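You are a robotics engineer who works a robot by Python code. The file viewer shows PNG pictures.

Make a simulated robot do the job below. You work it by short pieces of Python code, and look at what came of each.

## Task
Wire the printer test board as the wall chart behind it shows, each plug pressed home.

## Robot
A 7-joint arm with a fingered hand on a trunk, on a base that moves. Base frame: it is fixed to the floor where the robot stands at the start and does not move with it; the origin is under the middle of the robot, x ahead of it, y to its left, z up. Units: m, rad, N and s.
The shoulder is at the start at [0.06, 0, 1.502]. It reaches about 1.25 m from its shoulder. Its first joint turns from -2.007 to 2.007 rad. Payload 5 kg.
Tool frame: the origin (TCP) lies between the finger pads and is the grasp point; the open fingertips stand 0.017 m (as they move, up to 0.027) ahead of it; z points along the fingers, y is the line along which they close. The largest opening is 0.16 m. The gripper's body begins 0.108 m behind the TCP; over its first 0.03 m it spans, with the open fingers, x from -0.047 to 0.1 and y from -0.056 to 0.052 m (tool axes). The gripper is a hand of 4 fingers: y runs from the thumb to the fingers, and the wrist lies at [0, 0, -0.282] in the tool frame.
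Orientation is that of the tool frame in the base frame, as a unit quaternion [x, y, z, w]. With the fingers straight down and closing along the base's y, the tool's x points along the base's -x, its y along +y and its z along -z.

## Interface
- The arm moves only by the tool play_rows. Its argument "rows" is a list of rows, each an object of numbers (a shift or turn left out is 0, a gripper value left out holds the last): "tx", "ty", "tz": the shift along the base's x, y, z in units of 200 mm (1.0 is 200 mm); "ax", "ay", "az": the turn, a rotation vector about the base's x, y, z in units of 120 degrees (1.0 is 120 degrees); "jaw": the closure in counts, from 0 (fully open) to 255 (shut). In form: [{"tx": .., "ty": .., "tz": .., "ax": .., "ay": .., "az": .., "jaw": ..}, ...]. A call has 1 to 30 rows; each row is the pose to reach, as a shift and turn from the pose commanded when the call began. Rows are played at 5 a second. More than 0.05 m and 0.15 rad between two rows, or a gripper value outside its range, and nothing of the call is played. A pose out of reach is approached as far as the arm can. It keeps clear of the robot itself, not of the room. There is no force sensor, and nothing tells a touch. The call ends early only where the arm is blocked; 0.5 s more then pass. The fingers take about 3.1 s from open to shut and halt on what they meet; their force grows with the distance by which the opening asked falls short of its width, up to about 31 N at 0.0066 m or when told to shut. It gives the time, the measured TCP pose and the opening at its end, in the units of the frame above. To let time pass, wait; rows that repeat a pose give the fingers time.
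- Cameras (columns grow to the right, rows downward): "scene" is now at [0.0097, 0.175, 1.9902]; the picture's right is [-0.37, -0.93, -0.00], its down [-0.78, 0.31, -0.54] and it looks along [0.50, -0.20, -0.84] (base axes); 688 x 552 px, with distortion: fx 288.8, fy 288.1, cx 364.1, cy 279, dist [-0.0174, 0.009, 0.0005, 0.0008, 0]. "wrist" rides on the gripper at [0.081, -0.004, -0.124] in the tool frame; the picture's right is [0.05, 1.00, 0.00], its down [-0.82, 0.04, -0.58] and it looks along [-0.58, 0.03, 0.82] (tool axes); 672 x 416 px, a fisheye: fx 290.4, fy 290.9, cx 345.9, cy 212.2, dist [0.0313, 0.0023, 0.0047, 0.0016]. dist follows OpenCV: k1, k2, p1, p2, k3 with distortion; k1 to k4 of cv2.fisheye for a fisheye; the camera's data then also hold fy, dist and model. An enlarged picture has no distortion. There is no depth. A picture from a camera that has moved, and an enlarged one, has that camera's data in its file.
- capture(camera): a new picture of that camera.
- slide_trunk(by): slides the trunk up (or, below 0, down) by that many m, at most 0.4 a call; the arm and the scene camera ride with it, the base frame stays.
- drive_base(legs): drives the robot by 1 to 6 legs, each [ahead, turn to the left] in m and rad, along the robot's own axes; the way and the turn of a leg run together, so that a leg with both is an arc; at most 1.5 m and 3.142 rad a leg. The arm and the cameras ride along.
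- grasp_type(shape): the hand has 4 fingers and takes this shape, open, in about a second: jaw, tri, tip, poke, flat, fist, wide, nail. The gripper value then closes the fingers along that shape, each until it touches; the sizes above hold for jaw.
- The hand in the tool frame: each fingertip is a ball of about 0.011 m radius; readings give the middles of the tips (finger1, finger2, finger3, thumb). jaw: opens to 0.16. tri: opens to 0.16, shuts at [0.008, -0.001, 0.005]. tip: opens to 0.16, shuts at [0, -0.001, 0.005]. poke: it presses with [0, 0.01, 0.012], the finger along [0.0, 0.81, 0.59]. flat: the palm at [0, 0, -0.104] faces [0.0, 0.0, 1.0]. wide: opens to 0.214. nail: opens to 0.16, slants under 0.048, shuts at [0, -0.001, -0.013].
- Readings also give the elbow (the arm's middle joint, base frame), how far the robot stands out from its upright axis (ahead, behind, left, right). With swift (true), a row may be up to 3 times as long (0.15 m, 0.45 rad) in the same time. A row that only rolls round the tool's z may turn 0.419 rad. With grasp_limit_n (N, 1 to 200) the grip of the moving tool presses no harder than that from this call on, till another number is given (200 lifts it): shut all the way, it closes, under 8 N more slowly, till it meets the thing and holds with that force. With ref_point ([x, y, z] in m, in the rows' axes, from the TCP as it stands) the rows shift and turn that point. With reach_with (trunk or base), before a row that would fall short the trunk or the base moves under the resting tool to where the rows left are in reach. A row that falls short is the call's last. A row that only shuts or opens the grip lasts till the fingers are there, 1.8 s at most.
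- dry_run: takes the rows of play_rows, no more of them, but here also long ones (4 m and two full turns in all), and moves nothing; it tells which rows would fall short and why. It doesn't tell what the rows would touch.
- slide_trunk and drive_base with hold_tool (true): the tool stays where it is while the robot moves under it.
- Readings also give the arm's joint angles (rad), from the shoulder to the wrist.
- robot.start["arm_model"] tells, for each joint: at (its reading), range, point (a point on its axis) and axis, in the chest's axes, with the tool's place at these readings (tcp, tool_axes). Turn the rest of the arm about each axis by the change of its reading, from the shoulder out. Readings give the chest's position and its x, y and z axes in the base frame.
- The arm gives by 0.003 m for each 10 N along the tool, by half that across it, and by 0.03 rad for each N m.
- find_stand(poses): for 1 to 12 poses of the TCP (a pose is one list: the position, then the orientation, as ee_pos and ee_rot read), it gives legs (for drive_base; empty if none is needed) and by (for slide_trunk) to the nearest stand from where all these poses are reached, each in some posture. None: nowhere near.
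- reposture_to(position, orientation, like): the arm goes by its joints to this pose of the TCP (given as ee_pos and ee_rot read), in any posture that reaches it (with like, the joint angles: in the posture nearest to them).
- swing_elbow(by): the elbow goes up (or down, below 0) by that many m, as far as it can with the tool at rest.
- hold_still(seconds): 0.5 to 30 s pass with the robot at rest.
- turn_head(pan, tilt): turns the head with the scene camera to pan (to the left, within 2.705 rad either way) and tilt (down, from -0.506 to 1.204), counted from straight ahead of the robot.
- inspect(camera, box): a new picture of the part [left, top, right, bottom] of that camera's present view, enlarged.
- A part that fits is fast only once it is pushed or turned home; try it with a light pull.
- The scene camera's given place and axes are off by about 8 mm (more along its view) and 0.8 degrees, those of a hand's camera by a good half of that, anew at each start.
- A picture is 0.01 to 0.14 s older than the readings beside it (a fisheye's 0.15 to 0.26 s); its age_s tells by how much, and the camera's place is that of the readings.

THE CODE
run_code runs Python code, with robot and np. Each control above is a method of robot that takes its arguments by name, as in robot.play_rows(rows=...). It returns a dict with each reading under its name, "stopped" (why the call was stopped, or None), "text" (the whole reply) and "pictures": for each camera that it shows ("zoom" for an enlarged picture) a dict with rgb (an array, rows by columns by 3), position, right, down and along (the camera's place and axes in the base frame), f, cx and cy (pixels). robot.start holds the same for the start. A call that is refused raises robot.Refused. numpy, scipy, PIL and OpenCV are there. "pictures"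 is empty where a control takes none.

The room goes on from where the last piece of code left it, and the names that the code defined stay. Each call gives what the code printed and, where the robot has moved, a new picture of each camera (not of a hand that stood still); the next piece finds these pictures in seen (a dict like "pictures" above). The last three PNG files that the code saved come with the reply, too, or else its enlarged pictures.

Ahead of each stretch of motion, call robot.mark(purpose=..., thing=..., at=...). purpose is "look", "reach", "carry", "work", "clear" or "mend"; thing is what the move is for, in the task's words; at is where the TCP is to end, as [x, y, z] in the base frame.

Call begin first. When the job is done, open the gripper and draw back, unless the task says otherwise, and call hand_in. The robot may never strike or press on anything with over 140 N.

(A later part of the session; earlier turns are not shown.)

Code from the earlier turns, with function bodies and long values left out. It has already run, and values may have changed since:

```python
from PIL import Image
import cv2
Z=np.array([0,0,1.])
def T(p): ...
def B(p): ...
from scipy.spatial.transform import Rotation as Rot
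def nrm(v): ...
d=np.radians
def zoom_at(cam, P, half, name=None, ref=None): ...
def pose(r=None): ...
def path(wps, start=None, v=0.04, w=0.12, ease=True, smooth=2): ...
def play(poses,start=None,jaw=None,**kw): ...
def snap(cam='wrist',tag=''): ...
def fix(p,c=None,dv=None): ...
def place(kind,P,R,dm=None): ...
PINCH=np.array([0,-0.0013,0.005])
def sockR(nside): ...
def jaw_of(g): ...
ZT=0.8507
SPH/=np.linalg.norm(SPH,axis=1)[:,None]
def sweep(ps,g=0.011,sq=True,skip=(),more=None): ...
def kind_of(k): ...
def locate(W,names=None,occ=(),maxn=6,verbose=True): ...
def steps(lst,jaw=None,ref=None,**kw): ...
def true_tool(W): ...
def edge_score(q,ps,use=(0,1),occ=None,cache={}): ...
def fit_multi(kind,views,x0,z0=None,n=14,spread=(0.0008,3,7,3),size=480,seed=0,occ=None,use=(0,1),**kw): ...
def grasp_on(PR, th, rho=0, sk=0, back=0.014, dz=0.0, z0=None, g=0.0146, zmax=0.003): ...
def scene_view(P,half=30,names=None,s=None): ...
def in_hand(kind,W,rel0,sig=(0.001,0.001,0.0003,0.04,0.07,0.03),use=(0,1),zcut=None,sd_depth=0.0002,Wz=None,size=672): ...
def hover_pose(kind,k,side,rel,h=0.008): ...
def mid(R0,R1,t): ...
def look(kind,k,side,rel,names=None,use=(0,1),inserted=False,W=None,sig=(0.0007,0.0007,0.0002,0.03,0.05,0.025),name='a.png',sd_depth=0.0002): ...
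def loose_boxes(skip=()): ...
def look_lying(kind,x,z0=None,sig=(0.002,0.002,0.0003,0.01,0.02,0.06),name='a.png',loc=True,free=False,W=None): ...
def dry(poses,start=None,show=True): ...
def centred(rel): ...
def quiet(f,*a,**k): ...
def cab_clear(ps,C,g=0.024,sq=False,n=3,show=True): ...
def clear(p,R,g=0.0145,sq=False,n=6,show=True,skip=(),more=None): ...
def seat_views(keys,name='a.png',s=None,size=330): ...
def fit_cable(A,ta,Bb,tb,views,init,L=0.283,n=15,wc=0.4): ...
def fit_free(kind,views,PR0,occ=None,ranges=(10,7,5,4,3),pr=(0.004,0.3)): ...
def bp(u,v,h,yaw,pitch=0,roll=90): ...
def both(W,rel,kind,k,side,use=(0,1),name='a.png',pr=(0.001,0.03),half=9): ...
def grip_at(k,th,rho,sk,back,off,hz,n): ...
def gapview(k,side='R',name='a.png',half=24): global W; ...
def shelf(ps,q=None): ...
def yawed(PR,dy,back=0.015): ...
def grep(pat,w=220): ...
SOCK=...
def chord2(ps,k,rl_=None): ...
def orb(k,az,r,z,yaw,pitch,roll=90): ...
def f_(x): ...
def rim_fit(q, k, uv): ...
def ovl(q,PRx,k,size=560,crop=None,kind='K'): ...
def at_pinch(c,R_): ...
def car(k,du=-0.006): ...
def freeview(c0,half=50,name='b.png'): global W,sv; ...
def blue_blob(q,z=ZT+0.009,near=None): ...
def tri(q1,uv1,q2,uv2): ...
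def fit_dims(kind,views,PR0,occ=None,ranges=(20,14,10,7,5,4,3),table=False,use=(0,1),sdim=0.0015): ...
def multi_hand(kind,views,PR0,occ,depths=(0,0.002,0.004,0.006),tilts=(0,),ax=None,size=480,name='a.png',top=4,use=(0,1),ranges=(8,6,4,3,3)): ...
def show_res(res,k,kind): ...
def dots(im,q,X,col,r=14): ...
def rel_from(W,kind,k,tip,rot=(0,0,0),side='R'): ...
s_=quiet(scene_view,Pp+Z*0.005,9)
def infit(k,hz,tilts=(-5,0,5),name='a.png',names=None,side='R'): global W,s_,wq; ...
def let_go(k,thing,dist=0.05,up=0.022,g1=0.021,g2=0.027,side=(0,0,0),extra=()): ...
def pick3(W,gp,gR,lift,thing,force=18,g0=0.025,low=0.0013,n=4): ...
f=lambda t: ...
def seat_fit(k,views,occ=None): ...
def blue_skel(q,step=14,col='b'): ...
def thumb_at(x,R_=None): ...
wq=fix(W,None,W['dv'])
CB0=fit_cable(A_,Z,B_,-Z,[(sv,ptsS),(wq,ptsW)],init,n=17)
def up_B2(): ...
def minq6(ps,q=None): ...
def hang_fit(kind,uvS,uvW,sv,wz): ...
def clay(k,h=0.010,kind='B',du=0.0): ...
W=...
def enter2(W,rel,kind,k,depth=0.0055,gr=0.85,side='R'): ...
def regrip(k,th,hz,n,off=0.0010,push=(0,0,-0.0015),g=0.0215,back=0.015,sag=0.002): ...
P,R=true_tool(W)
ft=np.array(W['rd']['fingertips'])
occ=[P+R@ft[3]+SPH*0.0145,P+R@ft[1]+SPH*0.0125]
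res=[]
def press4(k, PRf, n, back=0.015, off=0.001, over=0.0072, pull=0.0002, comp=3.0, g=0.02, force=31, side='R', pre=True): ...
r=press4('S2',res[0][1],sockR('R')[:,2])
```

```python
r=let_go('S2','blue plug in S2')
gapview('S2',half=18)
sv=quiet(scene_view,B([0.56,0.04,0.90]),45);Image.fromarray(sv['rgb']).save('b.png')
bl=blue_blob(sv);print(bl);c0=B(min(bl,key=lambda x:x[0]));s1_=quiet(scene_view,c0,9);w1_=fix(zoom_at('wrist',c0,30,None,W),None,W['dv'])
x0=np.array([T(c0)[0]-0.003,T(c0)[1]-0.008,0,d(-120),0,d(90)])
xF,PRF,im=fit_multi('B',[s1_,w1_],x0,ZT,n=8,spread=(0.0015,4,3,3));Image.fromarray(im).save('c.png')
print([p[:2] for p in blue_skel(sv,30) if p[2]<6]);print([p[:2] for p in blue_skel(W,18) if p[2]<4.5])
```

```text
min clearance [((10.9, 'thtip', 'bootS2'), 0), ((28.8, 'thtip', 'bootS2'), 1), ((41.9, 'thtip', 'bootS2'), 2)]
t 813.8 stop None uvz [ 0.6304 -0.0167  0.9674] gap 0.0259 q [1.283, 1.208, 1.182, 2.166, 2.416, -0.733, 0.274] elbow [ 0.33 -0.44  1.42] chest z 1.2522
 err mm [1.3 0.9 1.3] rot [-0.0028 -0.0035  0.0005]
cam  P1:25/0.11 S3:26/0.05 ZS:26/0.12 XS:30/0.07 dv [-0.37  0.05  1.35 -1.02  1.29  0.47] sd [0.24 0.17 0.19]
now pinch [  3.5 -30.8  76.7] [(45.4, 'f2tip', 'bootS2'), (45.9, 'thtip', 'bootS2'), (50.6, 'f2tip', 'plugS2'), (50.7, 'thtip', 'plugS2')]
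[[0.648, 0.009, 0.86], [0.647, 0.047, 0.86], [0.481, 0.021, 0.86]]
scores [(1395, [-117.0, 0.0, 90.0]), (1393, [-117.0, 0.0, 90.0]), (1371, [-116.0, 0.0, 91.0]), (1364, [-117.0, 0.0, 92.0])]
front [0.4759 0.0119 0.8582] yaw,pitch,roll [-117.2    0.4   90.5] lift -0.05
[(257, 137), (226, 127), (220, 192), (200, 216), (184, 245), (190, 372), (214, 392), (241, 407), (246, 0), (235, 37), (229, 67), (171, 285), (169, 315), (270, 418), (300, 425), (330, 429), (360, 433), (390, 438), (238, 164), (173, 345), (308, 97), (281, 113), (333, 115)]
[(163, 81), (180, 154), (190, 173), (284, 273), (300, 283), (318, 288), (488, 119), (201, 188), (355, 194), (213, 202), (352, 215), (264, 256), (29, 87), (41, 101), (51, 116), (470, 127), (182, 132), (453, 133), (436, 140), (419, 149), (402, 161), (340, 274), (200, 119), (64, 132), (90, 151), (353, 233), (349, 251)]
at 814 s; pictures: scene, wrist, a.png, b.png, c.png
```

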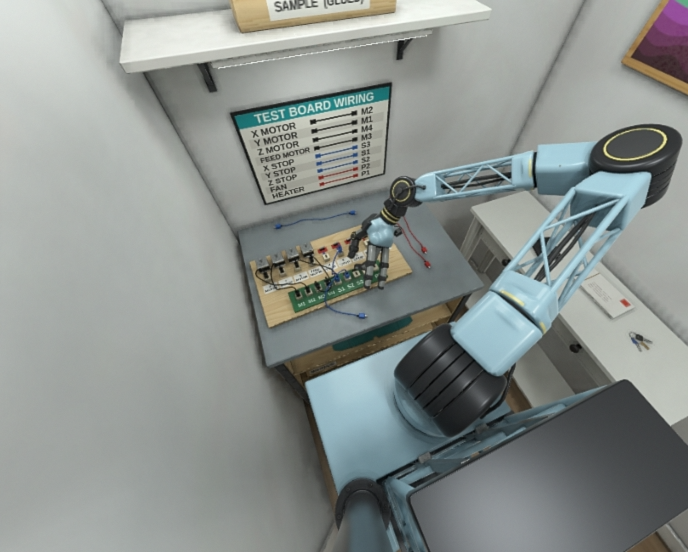

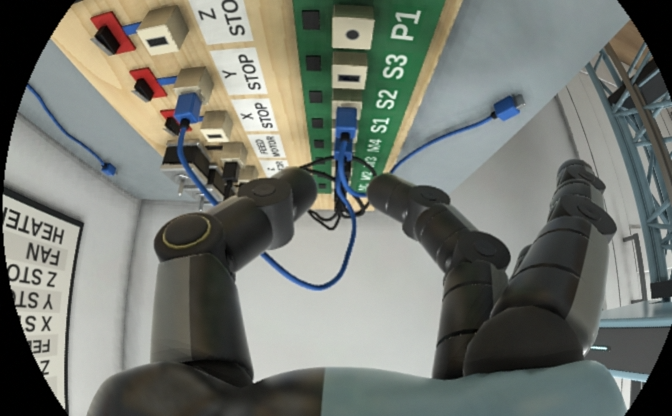

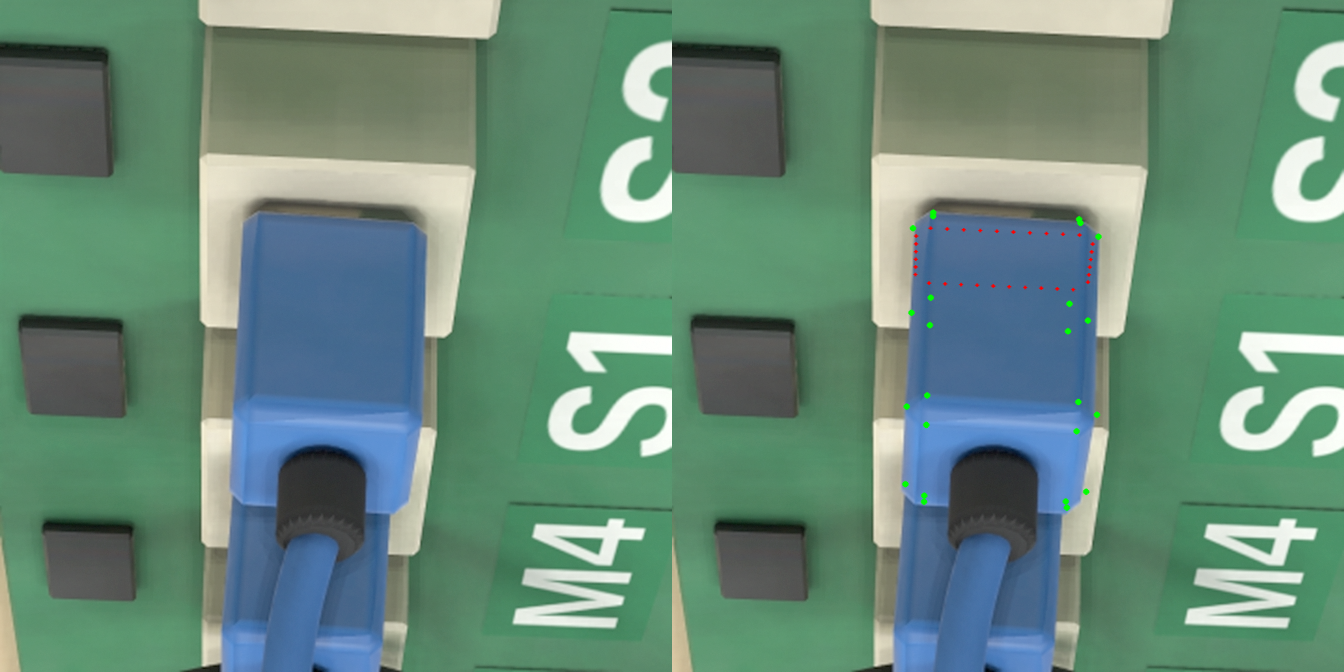

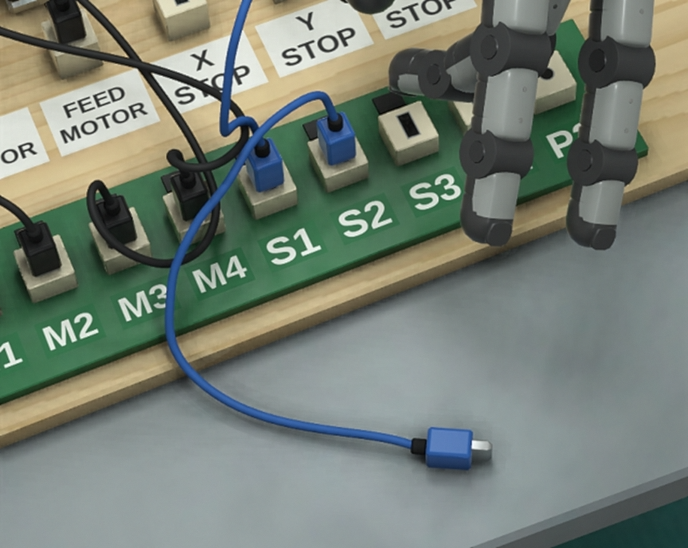

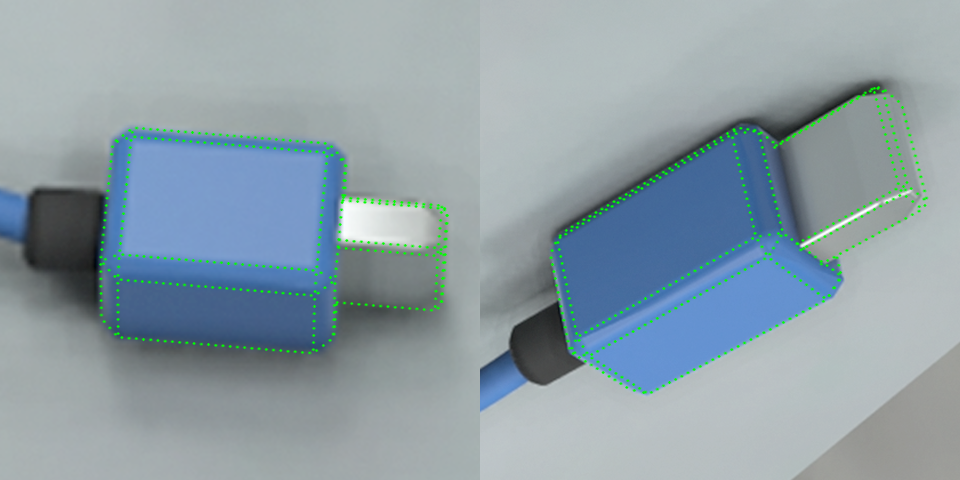

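```python
ptsS=[(308,97),(281,113),(257,137),(238,164),(220,192),(200,216),(184,245),(171,285),(169,315),(173,345),(190,372),(214,392),(241,407),(270,418),(300,425),(330,429),(360,433),(390,438)]
ptsW=[(470,127),(453,133),(436,140),(419,149),(402,161),(355,194)]
A_=SOCK['S2']+[0,0,0.026];B_=T(PRF[0]-PRF[1][:,0]*0.026)
init=[A_,(0.627,0.024,0.94),(0.615,0.064,0.945),(0.59,0.099,0.925),(0.56,0.109,0.89),(0.53,0.089,0.86),B_]
CB2=fit_cable(A_,Z,B_,T(PRF[1][:,0]),[(sv,ptsS),(fix(W,None,W['dv']),ptsW)],init)
PV=yawed(PRF,17,0.012);gp,gR=grasp_on(PV,d(33),0,0,back=0.012,g=0.0142);rl=(gR.T@(PV[0]-gp),gR.T@PV[1]);rel=rl
clear(gp,gR,0.012,True,more=loose_boxes());clear(gp,gR,0.025,False,more=loose_boxes())
clear(*hover_pose('B','ZS','R',rl,-0.005),0.012,True);g2=grip_at('ZS',29,0,0,0.015,0.0012,-0.002,sockR('R')[:,1]);clear(*g2,0.012,True,n=6);clear(*g2,0.021,False,n=6);cab_clear([g2],CB0,0.021,False,1)
p0,R0=pose()
w=[(B([0.555,-0.035,0.985]),mid(R0,gR,0.33)),(gp+B([0.002,-0.014,0.07]),mid(R0,gR,0.8)),(gp+Z*0.02,gR)]
ps=path(w);ps+=[ps[-1]];sweep(ps,0.026,False,more=loose_boxes());o=cab_clear(ps+[(gp,gR)],CB2,0.026,False,1);o2=cab_clear(ps+[(gp,gR)],CB0,0.026,False,1);Q=minq6(ps);print(np.round(Q[-1],2),Q[:,3].max());shelf(ps)
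if dry(ps) and min(a[0] for a in o+o2)>0:
    robot.mark(purpose='reach',thing='blue lead, plug for Z STOP',at=list(gp))
    play(ps,None,jaw_of(0.026))
    W,xF,PRF=look_lying('B',xF,sig=(0.001,0.001,0.0003,0.02,0.03,0.04))
    P,R=true_tool(W);print('tool-gp',np.round(T(P-gp)*1000,1))
```

```text
cost 6.8
  pinch over axis mm 4.6, finger3 over table mm -14.6, hand elevation 33
   [(0.1, 'thtip', 'table'), (0.9, 'f2tip', 'table'), (6.0, 'f3pip', 'table'), (15.1, 'thpip', 'board'), (22.1, 'thpip', 'pcb'), (30.7, 'body', 'board')]
   [(0.2, 'thtip', 'table'), (0.8, 'f2tip', 'table'), (5.0, 'f3pip', 'table'), (12.4, 'thpip', 'board'), (18.1, 'thpip', 'pcb'), (30.7, 'body', 'board')]
   [(5.6, 'thtip', 'ZS'), (6.0, 'f2tip', 'ZS'), (8.0, 'f1tip', 'heat'), (8.3, 'f1tip', 'heat2'), (9.2, 'f1tip', 'HEAT'), (10.2, 'f1tip', 'board')]
   [(2.7, 'thtip', 'ZS'), (3.4, 'f2tip', 'ZS'), (6.8, 'f1tip', 'HEAT'), (7.9, 'thm', 'bootYS'), (8.2, 'f1tip', 'heat'), (8.2, 'thdip', 'plugYS')]
   [(4.9, 'thdip', 'plugYS'), (5.2, 'thdip', 'bootYS'), (5.2, 'thtip', 'ZS'), (6.1, 'f2tip', 'ZS'), (10.5, 'f1dip', 'nozzle'), (12.3, 'f1tip', 'heat2')]
  cable [(np.float64(8.2), 0, 'thdip', [0.746, 0.001, 0.913])]
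  min clearance [((20.2, 'thtip', 'table'), 15), ((20.2, 'thtip', 'table'), 16), ((26.0, 'thtip', 'table'), 14)]
  cable [(np.float64(10.4), 17, 'thtip', [0.488, 0.035, 0.858])]
  cable [(np.float64(27.0), 0, 'thdip', [0.679, 0.013, 0.997])]
[-0.1   1.08  0.53  2.23  2.01 -1.35  1.92  0.  ] 2.5068500630283412
  shelf (with 5 cm for brackets) 0.096  left wall 0.052
t 817.6 stop None uvz [0.4812 0.0277 0.8864] gap 0.0259 q [0.047, 1.175, 0.691, 2.238, 1.922, -1.513, 1.991] elbow [0.62 0.01 1.41] chest z 1.2527
 err mm [0.1 0.8 0.7] rot [-0.0006 -0.0019  0.0017]
cam  S3:25/0.06 P1:24/0.10 P2:19/0.10 ZS:26/0.08 FAN:8/0.42 dv [-0.15 -1.24 -0.66 -0.24  1.69 -0.04] sd [0.17 0.28 0.41]
search 0.68 (next -) [ 0.2 -0.2  0.2  0.5  9.6  9.2]
search 0.68 (next -) [ 0.   0.   0.1 -2.4 -0.1  0.4]
plug front [0.4759 0.0115 0.8581] yaw,pitch,roll [-116.6   -0.1   90.4] lift mm -0.2
tool-gp [-0.3  0.9 22. ]
at 818 s; pictures: scene, wrist, a.png
```

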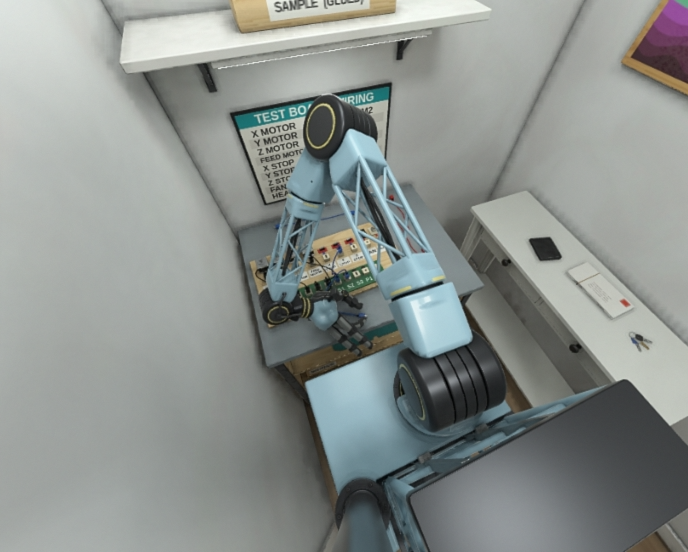

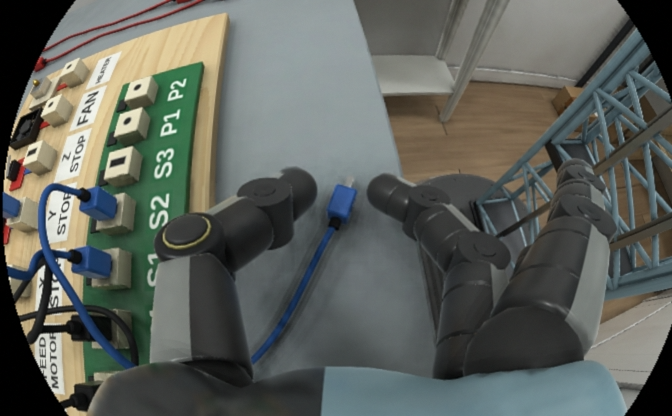

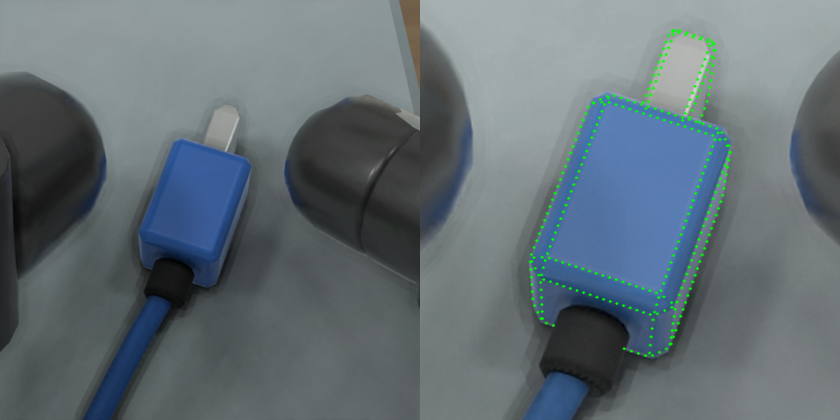

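```python
PV=yawed(PRF,17,0.012);gp,gR=grasp_on(PV,d(33),0,0,back=0.0122,g=0.0142);rl=(gR.T@(PV[0]-gp),gR.T@PV[1]);rel=rl
lift=[(gp+Z*0.004,gR),(gp+Z*0.018+B([0,-0.004,0]),gR),bp(0.481,-0.008,0.048,-99,5)]
r=pick3(W,gp,gR,lift+[lift[-1]],'blue lead, plug for Z STOP',low=0.0015);print(r['fingertips'])
W=snap();rel2,im=in_hand('B',W,centred(rl),sd_depth=0.002);Image.fromarray(im).save('a.png')
rl=rel=rel2
hv=hover_pose('B','ZS','R',rl,0.014)
w1=[orb('S2',220,0.174,0.945,-99,19),orb('S2',242,0.212,0.98,-94,36),orb('S2',270,0.228,0.99,-74,45),orb('S2',298,0.23,0.992,-42,47),orb('S2',324,0.229,0.997,-2,50),orb('S2',346,0.22,1.003,42,56)]
w2=[orb('S2',345,0.185,0.993,22,70),bp(0.756,-0.044,0.10,5,84),hv]
ps1=path(w1);ps2=path(w2,ps1[-1],v=0.03);al=ps1+ps2
print(chord2(al,'S2'));Q=minq6(al);print(np.round(Q[::6],2));shelf(al);sweep(al,0.014,True,more=loose_boxes());cab_clear(al,CB0,0.014,True,2);print(dry(al))
```

```text
pinch over axis mm 4.9, finger3 over table mm -14.6, hand elevation 33
t 820.5 stop None uvz [0.4815 0.0061 0.9045] gap 0.0116 q [0.134, 1.094, 0.723, 2.32, 1.88, -1.45, 1.946] elbow [ 0.61 -0.03  1.46] chest z 1.2526
 err mm [-1.  -1.6 -3.3] rot [0.0014 0.0015 0.0022]
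[[0.0301, 0.1068, -0.0016], [0.0005, 0.0124, 0.0056], [-0.0297, 0.106, -0.0007], [0.0001, -0.0195, 0.0021]]
search 0.60 (next 0.56) [-0.1 -2.7  0.   1.8  1.4 -4. ]
d [ 0.11  0.09 -0.12 -8.82  7.78  6.27] depth -0.16 rms 0.39 n 138
 theta 33.1 rho 89.3 skew 0.5  pinch in plug mm [-12.2   4.9   2.3] tip in tool [ 8.72 -3.82 27.35]
[0.143 0.145 0.155 0.171 0.189 0.205 0.215 0.223 0.226 0.223 0.221 0.222 0.224 0.229 0.232 0.234 0.234 0.234 0.233 0.233 0.234 0.234 0.234 0.235
 0.235 0.234 0.234 0.233 0.231 0.223 0.215 0.205 0.196 0.182 0.165 0.151 0.142 0.14  0.14 ]
[[ 0.19  1.05  0.74  2.36  1.85 -1.42  1.93  0.  ]
 [ 1.08  0.63  0.96  2.44  1.76 -0.83  0.98  0.  ]
 [ 1.12  0.85  1.08  2.12  1.86 -0.87  0.08  0.  ]
 [ 1.02  1.02  1.18  1.91  1.9  -0.99 -0.66  0.  ]
 [ 0.89  1.14  1.26  1.76  1.94 -1.17 -1.33  0.  ]
 [ 0.76  1.15  1.22  1.67  2.02 -1.33 -1.34  0.  ]
 [ 0.68  1.24  1.06  1.54  2.24 -1.54 -1.02  0.  ]]
  shelf (with 5 cm for brackets) 0.044  left wall 0.108
  min clearance [((16.8, 'f1tip', 'HEAT'), 38), ((23.4, 'thd', 'bootYS'), 37), ((31.9, 'thtip', 'bootYS'), 36)]
  cable [(np.float64(23.3), 38, 'thdip', [0.743, 0.006, 0.926]), (np.float64(24.8), 37, 'thdip', [0.741, 0.008, 0.933])]
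True
at 821 s; pictures: scene, wrist, a.png
```

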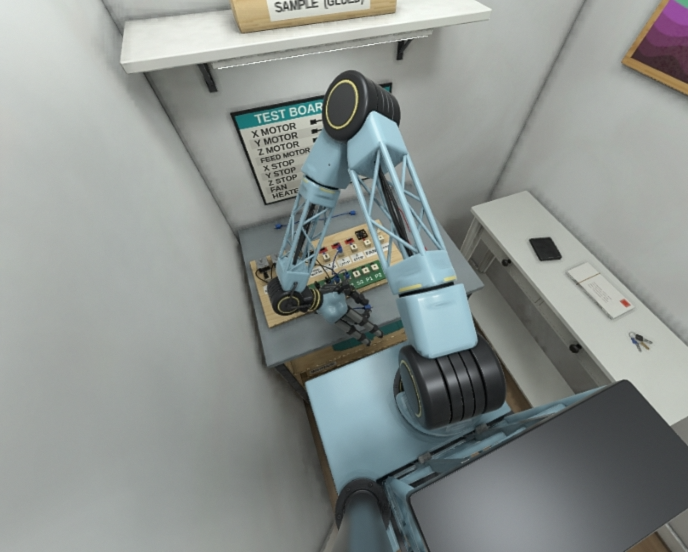

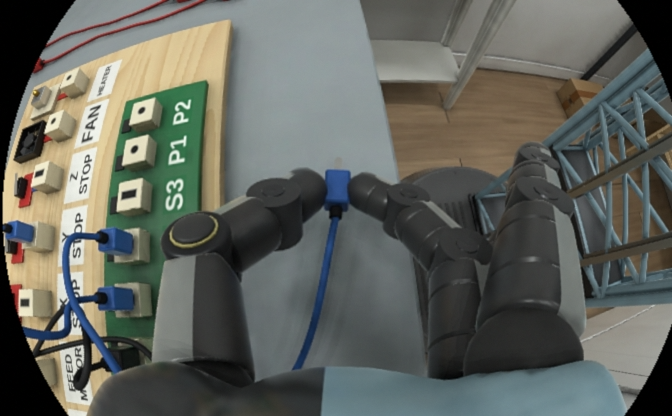

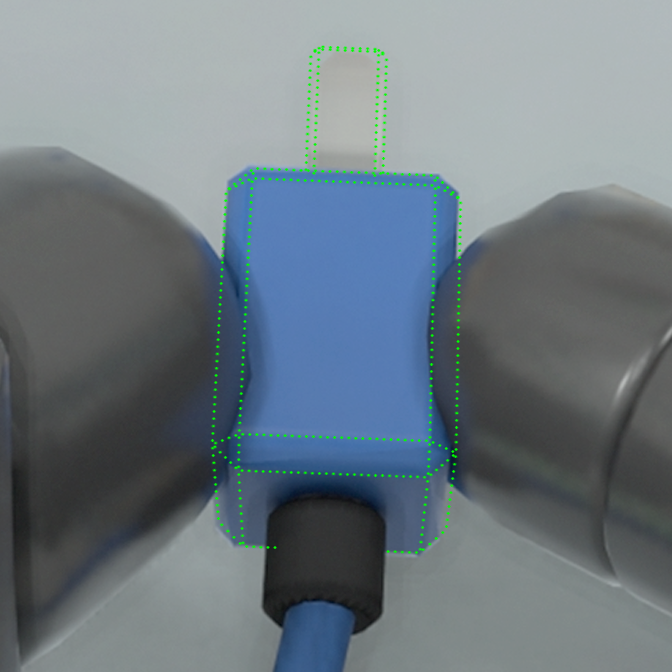

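```python
w1=[orb('S2',220,0.174,0.945,-99,19),orb('S2',242,0.211,0.98,-94,36),orb('S2',270,0.225,0.99,-74,45),orb('S2',298,0.226,0.992,-42,47),orb('S2',324,0.225,0.997,-2,50),orb('S2',346,0.217,1.003,42,56)]
ps1=path(w1);ps2=path(w2,ps1[-1],v=0.03);ps2+=[ps2[-1]];print(len(ps1),len(ps2))
robot.mark(purpose='carry',thing='blue lead plug to Z STOP',at=list(hover_pose('B','ZS','R',rl,0.0)[0]))
r=play(ps1)
ft=np.array(r['fingertips']);print(ft[1,1]-ft[3,1])
if not r['stopped'] and ft[1,1]-ft[3,1]>0.028:
    r=play(ps2,ps1[-1]);print(r['fingertips'])
    sv=quiet(scene_view,B([0.69,-0.02,0.92]),45);Image.fromarray(sv['rgb']).save('b.png')
    W,rel=look('B','ZS','R',rel);rel_b=both(W,rel,'B','ZS','R',name='c.png',pr=(0.002,0.05))
```

```text
28 12
t 826.8 stop None uvz [ 0.8391 -0.0404  1.0229] gap 0.0099 q [0.808, 1.075, 1.176, 1.733, 2.035, -1.136, -1.564] elbow [ 0.49 -0.29  1.48] chest z 1.2525
 err mm [-0.1 -0.2  2. ] rot [-0.0046 -0.0005 -0.0019]
0.033
t 829.6 stop None uvz [ 0.7567 -0.0574  0.9292] gap 0.0104 q [0.62, 1.229, 0.925, 1.484, 2.339, -1.511, -1.08] elbow [ 0.56 -0.25  1.39] chest z 1.2525
 err mm [0.9 1.  2.4] rot [-0.0014  0.0009  0.0024]
[[0.03, 0.0952, 0.0048], [0.0005, 0.0124, 0.0056], [-0.0306, 0.1069, -0.0001], [-0.0002, -0.0204, 0.0042]]
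search 0.58 (next -) [  0.2  -0.4   0.1  -9.  -30.   -1.9]
d [ 0.07 -0.01 -0.05 -0.22  1.45 -1.34] depth -0.08 rms 0.59 n 164
 theta 33.0 rho 88.6 skew -1.1  pinch in plug mm [-12.4   4.9   2.8] tip in tool [ 8.82 -3.54 27.61]
cam  ZS:27/0.05 FAN:24/0.08 XS:27/0.08 dv [-0.99 -0.5   0.41 -0.31 -0.19 -0.4 ] sd [0.31 0.32 0.22]
tip - socket mm [ 1.15  0.31 15.77] front [ 1.17  0.59 24.77] rot err deg [-1.74  0.14  0.76]
 theta 31.7 rho 89.4 skew -0.6  pinch in plug mm [-12.5   4.7   2.7] tip in tool [ 8.55 -3.76 27.76]
tip - socket mm [ 0.88  0.5  15.79] front [ 1.11  0.7  24.79] rot err deg [-1.27  1.45  0.01]
at 830 s; pictures: scene, wrist, b.png, a.png, c.png
```

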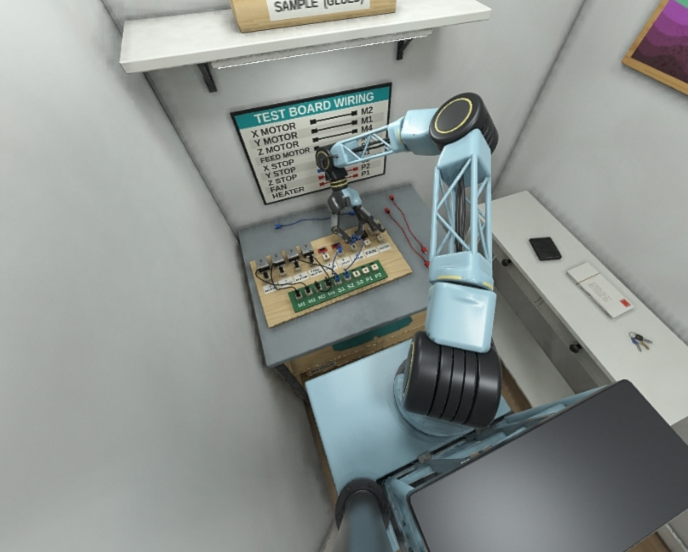

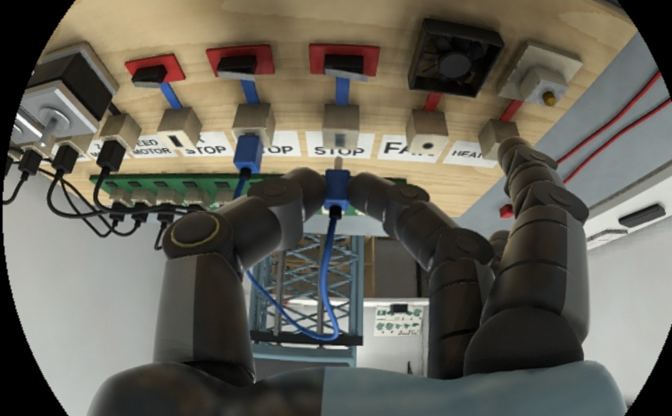

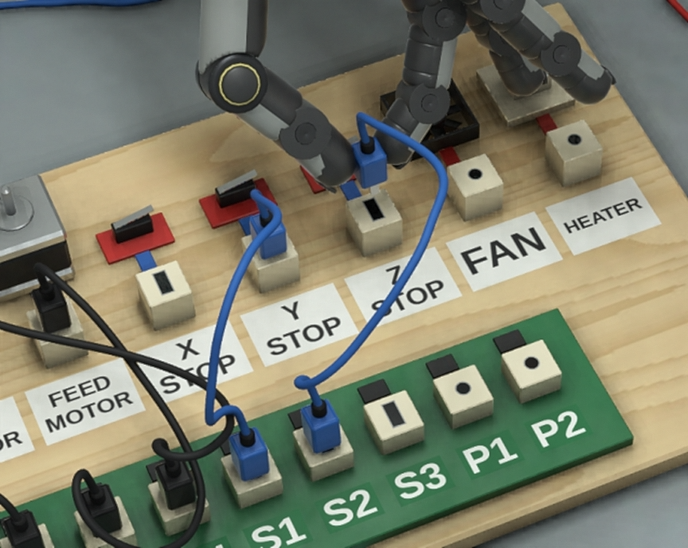

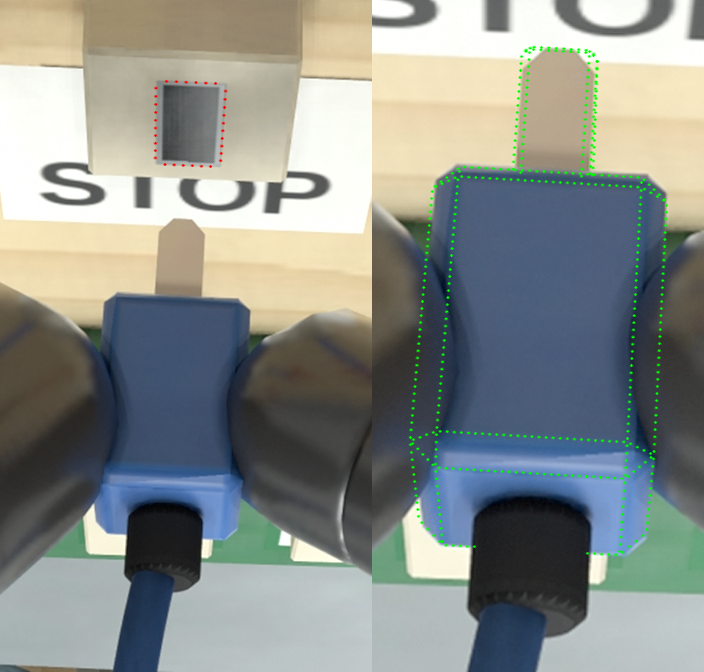

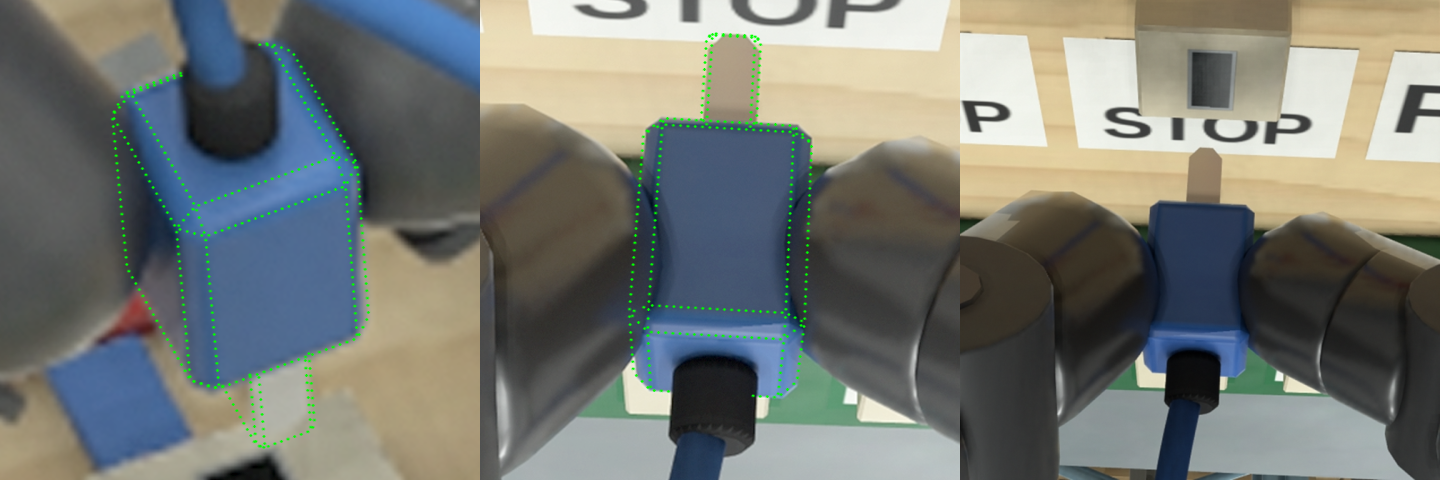

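```python
rel=rel_from(W,'B','ZS',(0.95,0.45,15.8),(-1.4,1.0,0.3))
robot.mark(purpose='work',thing='blue plug into Z STOP',at=list(hover_pose('B','ZS','R',rel,-0.009)[0]))
r=enter2(W,rel,'B','ZS',depth=0.0062);print(r['fingertips'])
def infit2(k,hs=(0.004,0.0052,0.0064),tu=(-5,0,5),tv=(0,),name='a.png',names=None,Rs=None):
    global W,s_,wq
    kd=kind_of(k);Rs=sockR('R') if Rs is None else Rs;W=snap();locate(W,names);P,R=true_tool(W);c_=B(SOCK[k])+Z*(np.mean(hs)+0.005)
    wq=fix(zoom_at('wrist',c_,44,None,W),None,W['dv']);s_=quiet(scene_view,c_+Z*0.004,9)
    ft=np.array(W['rd']['fingertips']);occ=[P+R@ft[3]+SPH*0.0145,P+R@ft[1]+SPH*0.0125];res=[]
    for h in hs:
        for a in tu:
            for b in tv:
                Rr=Rot.from_rotvec(B([d(a),d(b),0])).as_matrix()@Rs;PR0=(B(SOCK[k])-Rr[:,0]*h,Rr)
                try: PRf=quiet(fit_free,kd,[s_,wq],PR0,occ=occ,ranges=(10,7,5,4,3),pr=(0.002,0.1))
                except Exception: continue
                m0=PRf[0]+PRf[1][:,0]*(PRf[0][2]-SOCK[k][2])/-PRf[1][2,0];pen=max(0,np.linalg.norm(T(m0)-SOCK[k])*1000-0.8)*60
                res.append(([edge_score(q,place(kd,*PRf),(0,),occ) for q in (s_,wq)]+[-pen],PRf))
    res.sort(key=lambda a:-sum(a[0]))
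    for sc,PRf in res[:3]: print(np.round(sc),'front',np.round((T(PRf[0])-SOCK[k])*1000,1),'rot',np.round(np.degrees(T(Rot.from_matrix(PRf[1]@Rs.T).as_rotvec())),1))
    print('pinch',np.round((T(P+R@PINCH)-SOCK[k])*1000,1))
    Image.fromarray(np.hstack([ovl(q,res[0][1],k,kind=kd,size=460) for q in (s_,wq)]+[cv2.resize(wq['rgb'],(460,460),interpolation=cv2.INTER_AREA)])).save(name);return res[0][1]
PRf=infit2('ZS',tu=(0,),tv=(0,4))
```

```text
theta 32.1 rho 89.1 skew -0.7  pinch in plug mm [-12.5   4.8   2.8] tip in tool [ 8.61 -3.7  27.71]
tip - socket mm [ 0.95  0.45 15.8 ] front [ 1.11  0.67 24.8 ] rot err deg [-1.4  1.   0.3]
t 831.3 stop None uvz [ 0.7562 -0.059   0.9069] gap 0.0123 q [0.63, 1.253, 0.92, 1.491, 2.323, -1.471, -1.084] elbow [ 0.56 -0.25  1.38] chest z 1.2525
[[0.03, 0.0952, 0.0048], [-0.0006, 0.0112, 0.0047], [-0.0306, 0.1069, -0.0001], [0.0001, -0.0199, 0.0034]]
cam  ZS:17/0.04 FAN:25/0.09 XS:25/0.04 dv [-0.25  0.4  -0.3  -0.78  0.41  0.38] sd [0.29 0.31 0.21]
[102. 308.   0.] front [-0.  -0.2  5.3] rot [0.2 5.6 0.2]
[ 67. 337. -92.] front [ 2.2 -0.3  5.9] rot [-0.4 -0.8  1.7]
[119. 165.   0.] front [ 0.1 -0.1  4.4] rot [0. 9. 0.]
pinch [ 5.8 -2.8 16.3]
at 831 s; pictures: scene, wrist, a.png
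```

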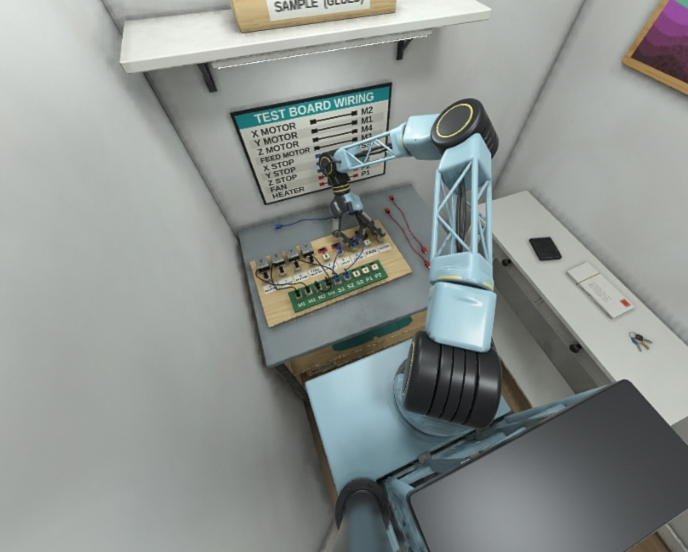

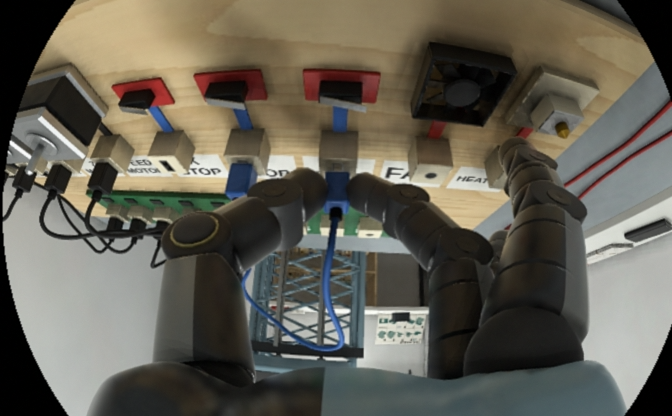

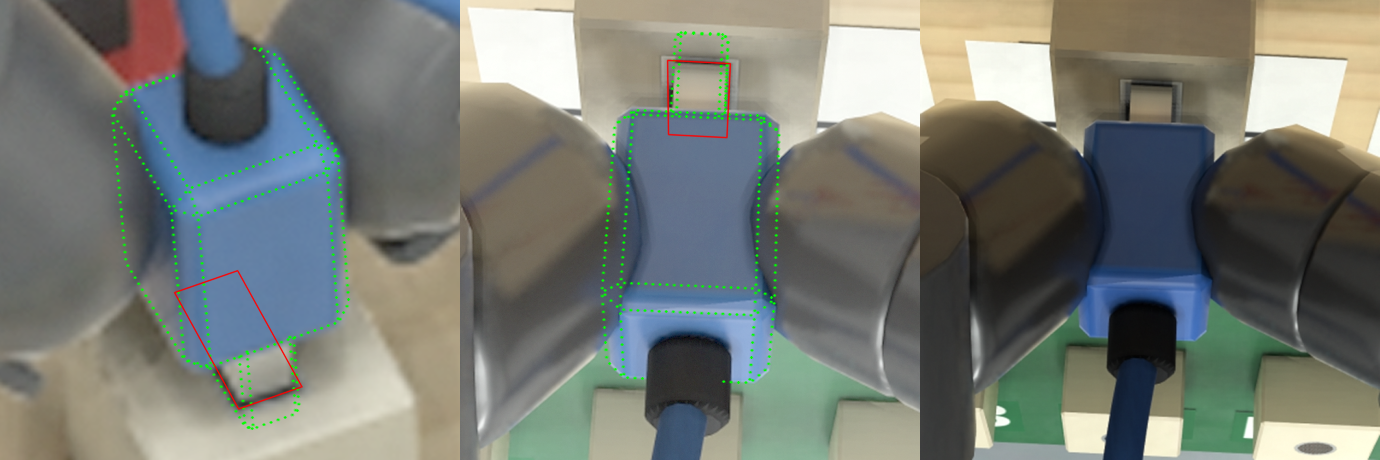

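```python
def regrip(k,th,hz,n,off=0.0010,push=(0,0,-0.0005),g=0.0215,back=0.015,sag=0.002):
    P,R=true_tool(W);g2=grip_at(k,th,0,0,back,off,hz+sag,n);pu=B(push);pc0=P+R@PINCH+pu;pc1=g2[0]+g2[1]@PINCH
    ps=[(P+pu,R),(P+pu+Z*0.0004,R)]+[at_pinch(pc0+(pc1-pc0)*a+Z*0.0004*(1-a),mid(R,g2[1],b)) for a,b in ((0.03,0.25),(0.55,0.75),(1,1),(1,1))]
    return play(ps,(P,R),[255]+[jaw_of(g)]*5)
r=regrip('ZS',29,0.005,sockR('R')[:,1],push=(-0.0016,0,-0.0006),g=0.021,sag=0.0022);print(r['fingertips'])
PRf=infit2('ZS',tu=(-3,3),tv=(-4,0,4))
```

```text
t 833.5 stop None uvz [ 0.7519 -0.0555  0.912 ] gap 0.023 q [0.646, 1.225, 0.929, 1.548, 2.302, -1.421, -1.059] elbow [ 0.56 -0.26  1.4 ] chest z 1.2525
 err mm [ 0.5  0.8 -2. ] rot [ 0.0018  0.0074 -0.0006]
[[0.0304, 0.1236, -0.0138], [-0.0006, 0.0203, 0.0066], [-0.03, 0.1239, -0.0137], [0.0, -0.0236, 0.0032]]
cam  ZS:18/0.05 FAN:26/0.08 XS:24/0.04 HEAT:24/0.04 P2:25/0.06 dv [ 0.6  -2.15 -0.96 -2.77  0.45  2.41] sd [0.2  0.11 0.1 ]
[265. 854.   0.] front [-0.9 -0.4  4.6] rot [ 2.1 -3.3  0.5]
[264. 855.   0.] front [-1.  -0.4  4.6] rot [ 2.1 -3.4  0.5]
[265. 854.   0.] front [-1.  -0.4  4.6] rot [ 2.1 -3.3  0.5]
pinch [ 3.1 -0.1 18.9]
at 834 s; pictures: scene, wrist, a.png
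```

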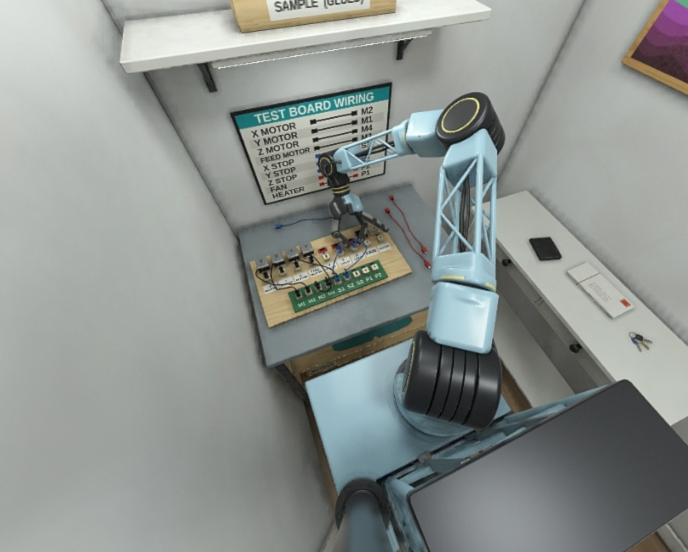

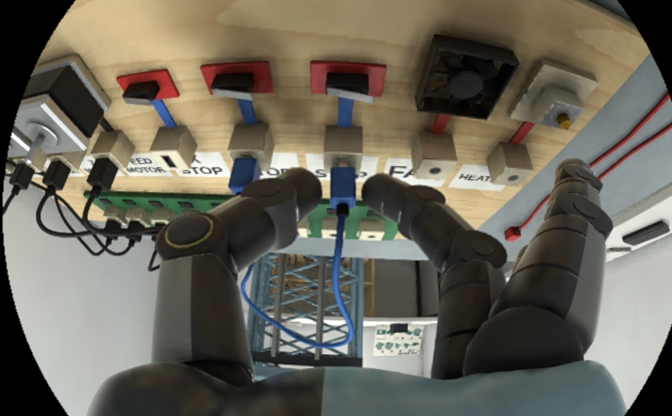

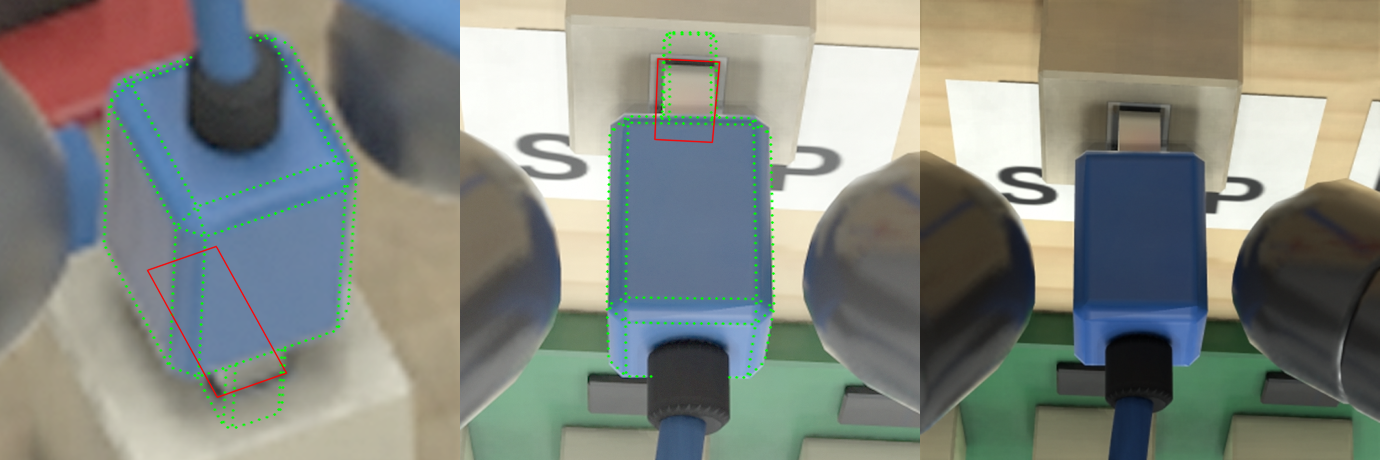

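```python
r=press4('ZS',PRf,sockR('R')[:,1],comp=2.5,over=0.0075);print(r['fingertips'])
gapview('ZS',half=20);seat_views(['S1','S2','YS','ZS'],'b.png')
```

```text
shift [-3.9 -0.9  0.7] rem 4.6 turn [-4.6  3.2  0. ] end pinch [ 1.   0.9 15.1]
t 836.9 stop None uvz [ 0.7494 -0.0546  0.9069] gap 0.0099 q [0.586, 1.234, 0.888, 1.511, 2.297, -1.482, -1.018] elbow [ 0.57 -0.24  1.39] chest z 1.2522
 err mm [-2.3  0.4  0.1] rot [-0.0033 -0.0047 -0.0007]
[[0.0301, 0.094, 0.0053], [-0.0003, 0.0141, 0.0054], [-0.0299, 0.0956, 0.0054], [0.0008, -0.0155, 0.0029]]
cam  FAN:27/0.08 XS:29/0.07 dv [-0.46 -0.76 -0.25 -0.18 -0.69  1.34] sd [0.38 0.3  0.19]
now pinch [-0.7  0.7 15.2] [(3.7, 'thtip', 'ZS'), (5.0, 'thm', 'bootYS'), (5.8, 'f1tip', 'HEAT'), (5.9, 'thdip', 'plugYS')]
at 837 s; pictures: scene, wrist, a.png, b.png
```

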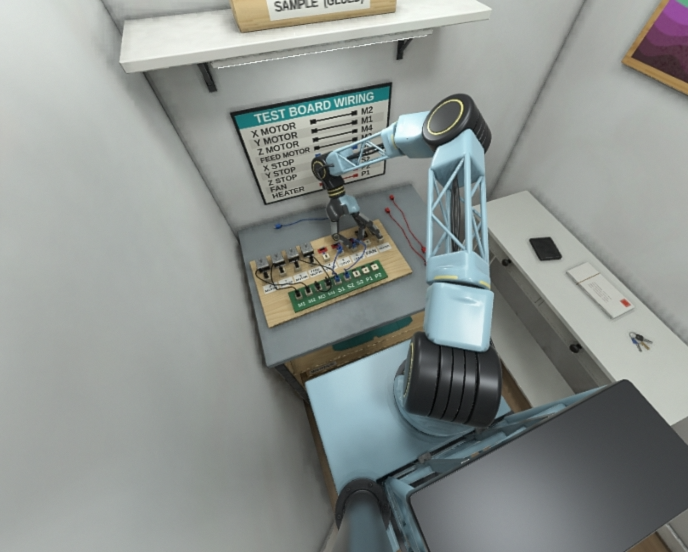

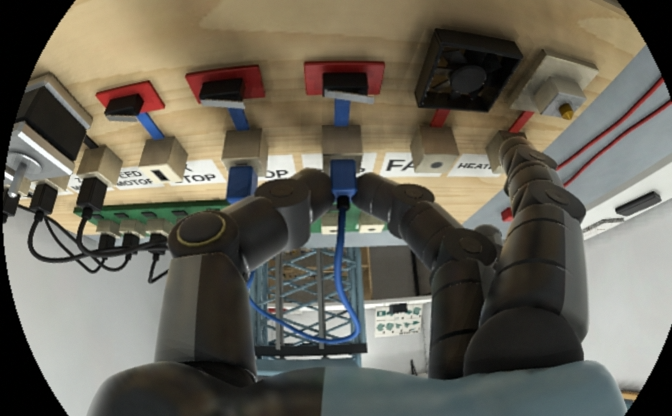

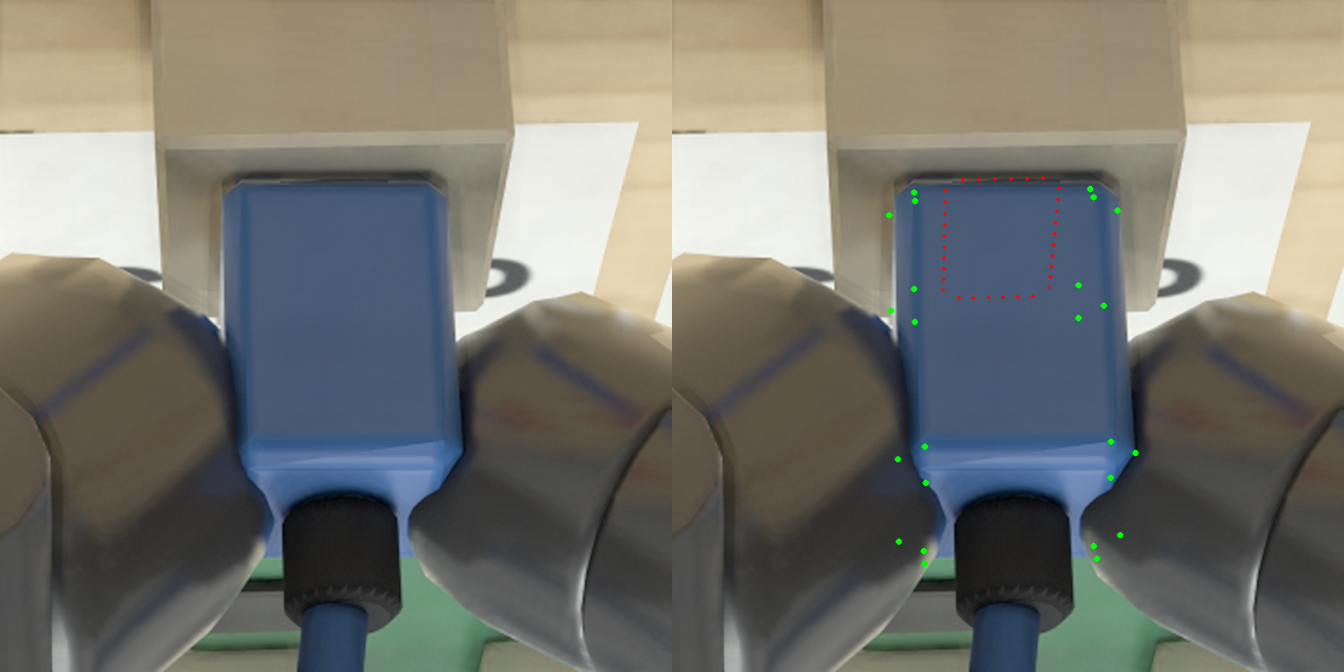

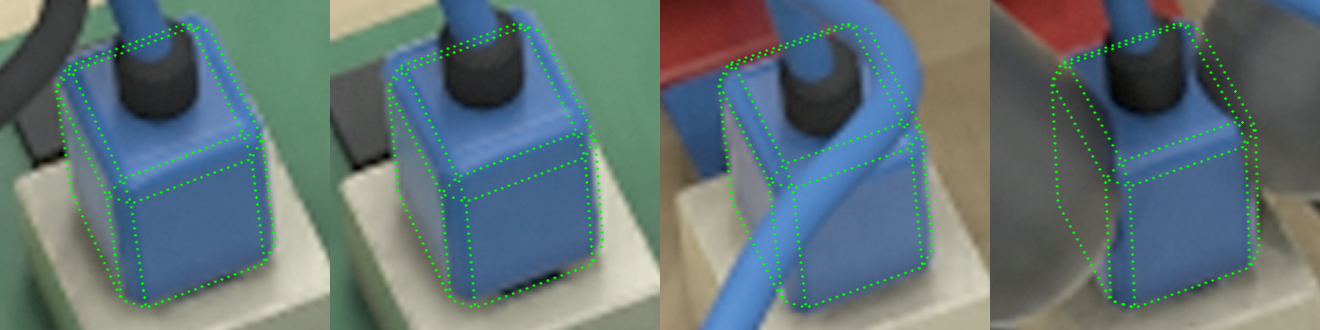

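```python
import time
P,R=pose()
robot.mark(purpose='work',thing='Z STOP plug, light pull',at=list(P+Z*0.0014))
steps([(0,0,0.0007),(0,0,0.0014),(0,0,0.0014)],jaw=255,grasp_limit_n=31)
gapview('ZS')
seat_views(['S1','S2','YS','ZS'],name='b.png')
```

```text
t 837.6 stop None uvz [ 0.7492 -0.0547  0.9074] gap 0.0098 q [0.588, 1.232, 0.89, 1.513, 2.297, -1.48, -1.016] elbow [ 0.57 -0.24  1.39] chest z 1.2526
cam  FAN:24/0.09 XS:28/0.10 dv [-0.7  -0.78 -0.28 -0.02 -0.96  1.61] sd [0.38 0.3  0.2 ]
now pinch [-0.9  0.8 15.5] [(4.0, 'thtip', 'ZS'), (5.0, 'thm', 'bootYS'), (5.8, 'f1tip', 'HEAT'), (5.9, 'thdip', 'plugYS')]
at 838 s; pictures: scene, wrist, a.png, b.png
```

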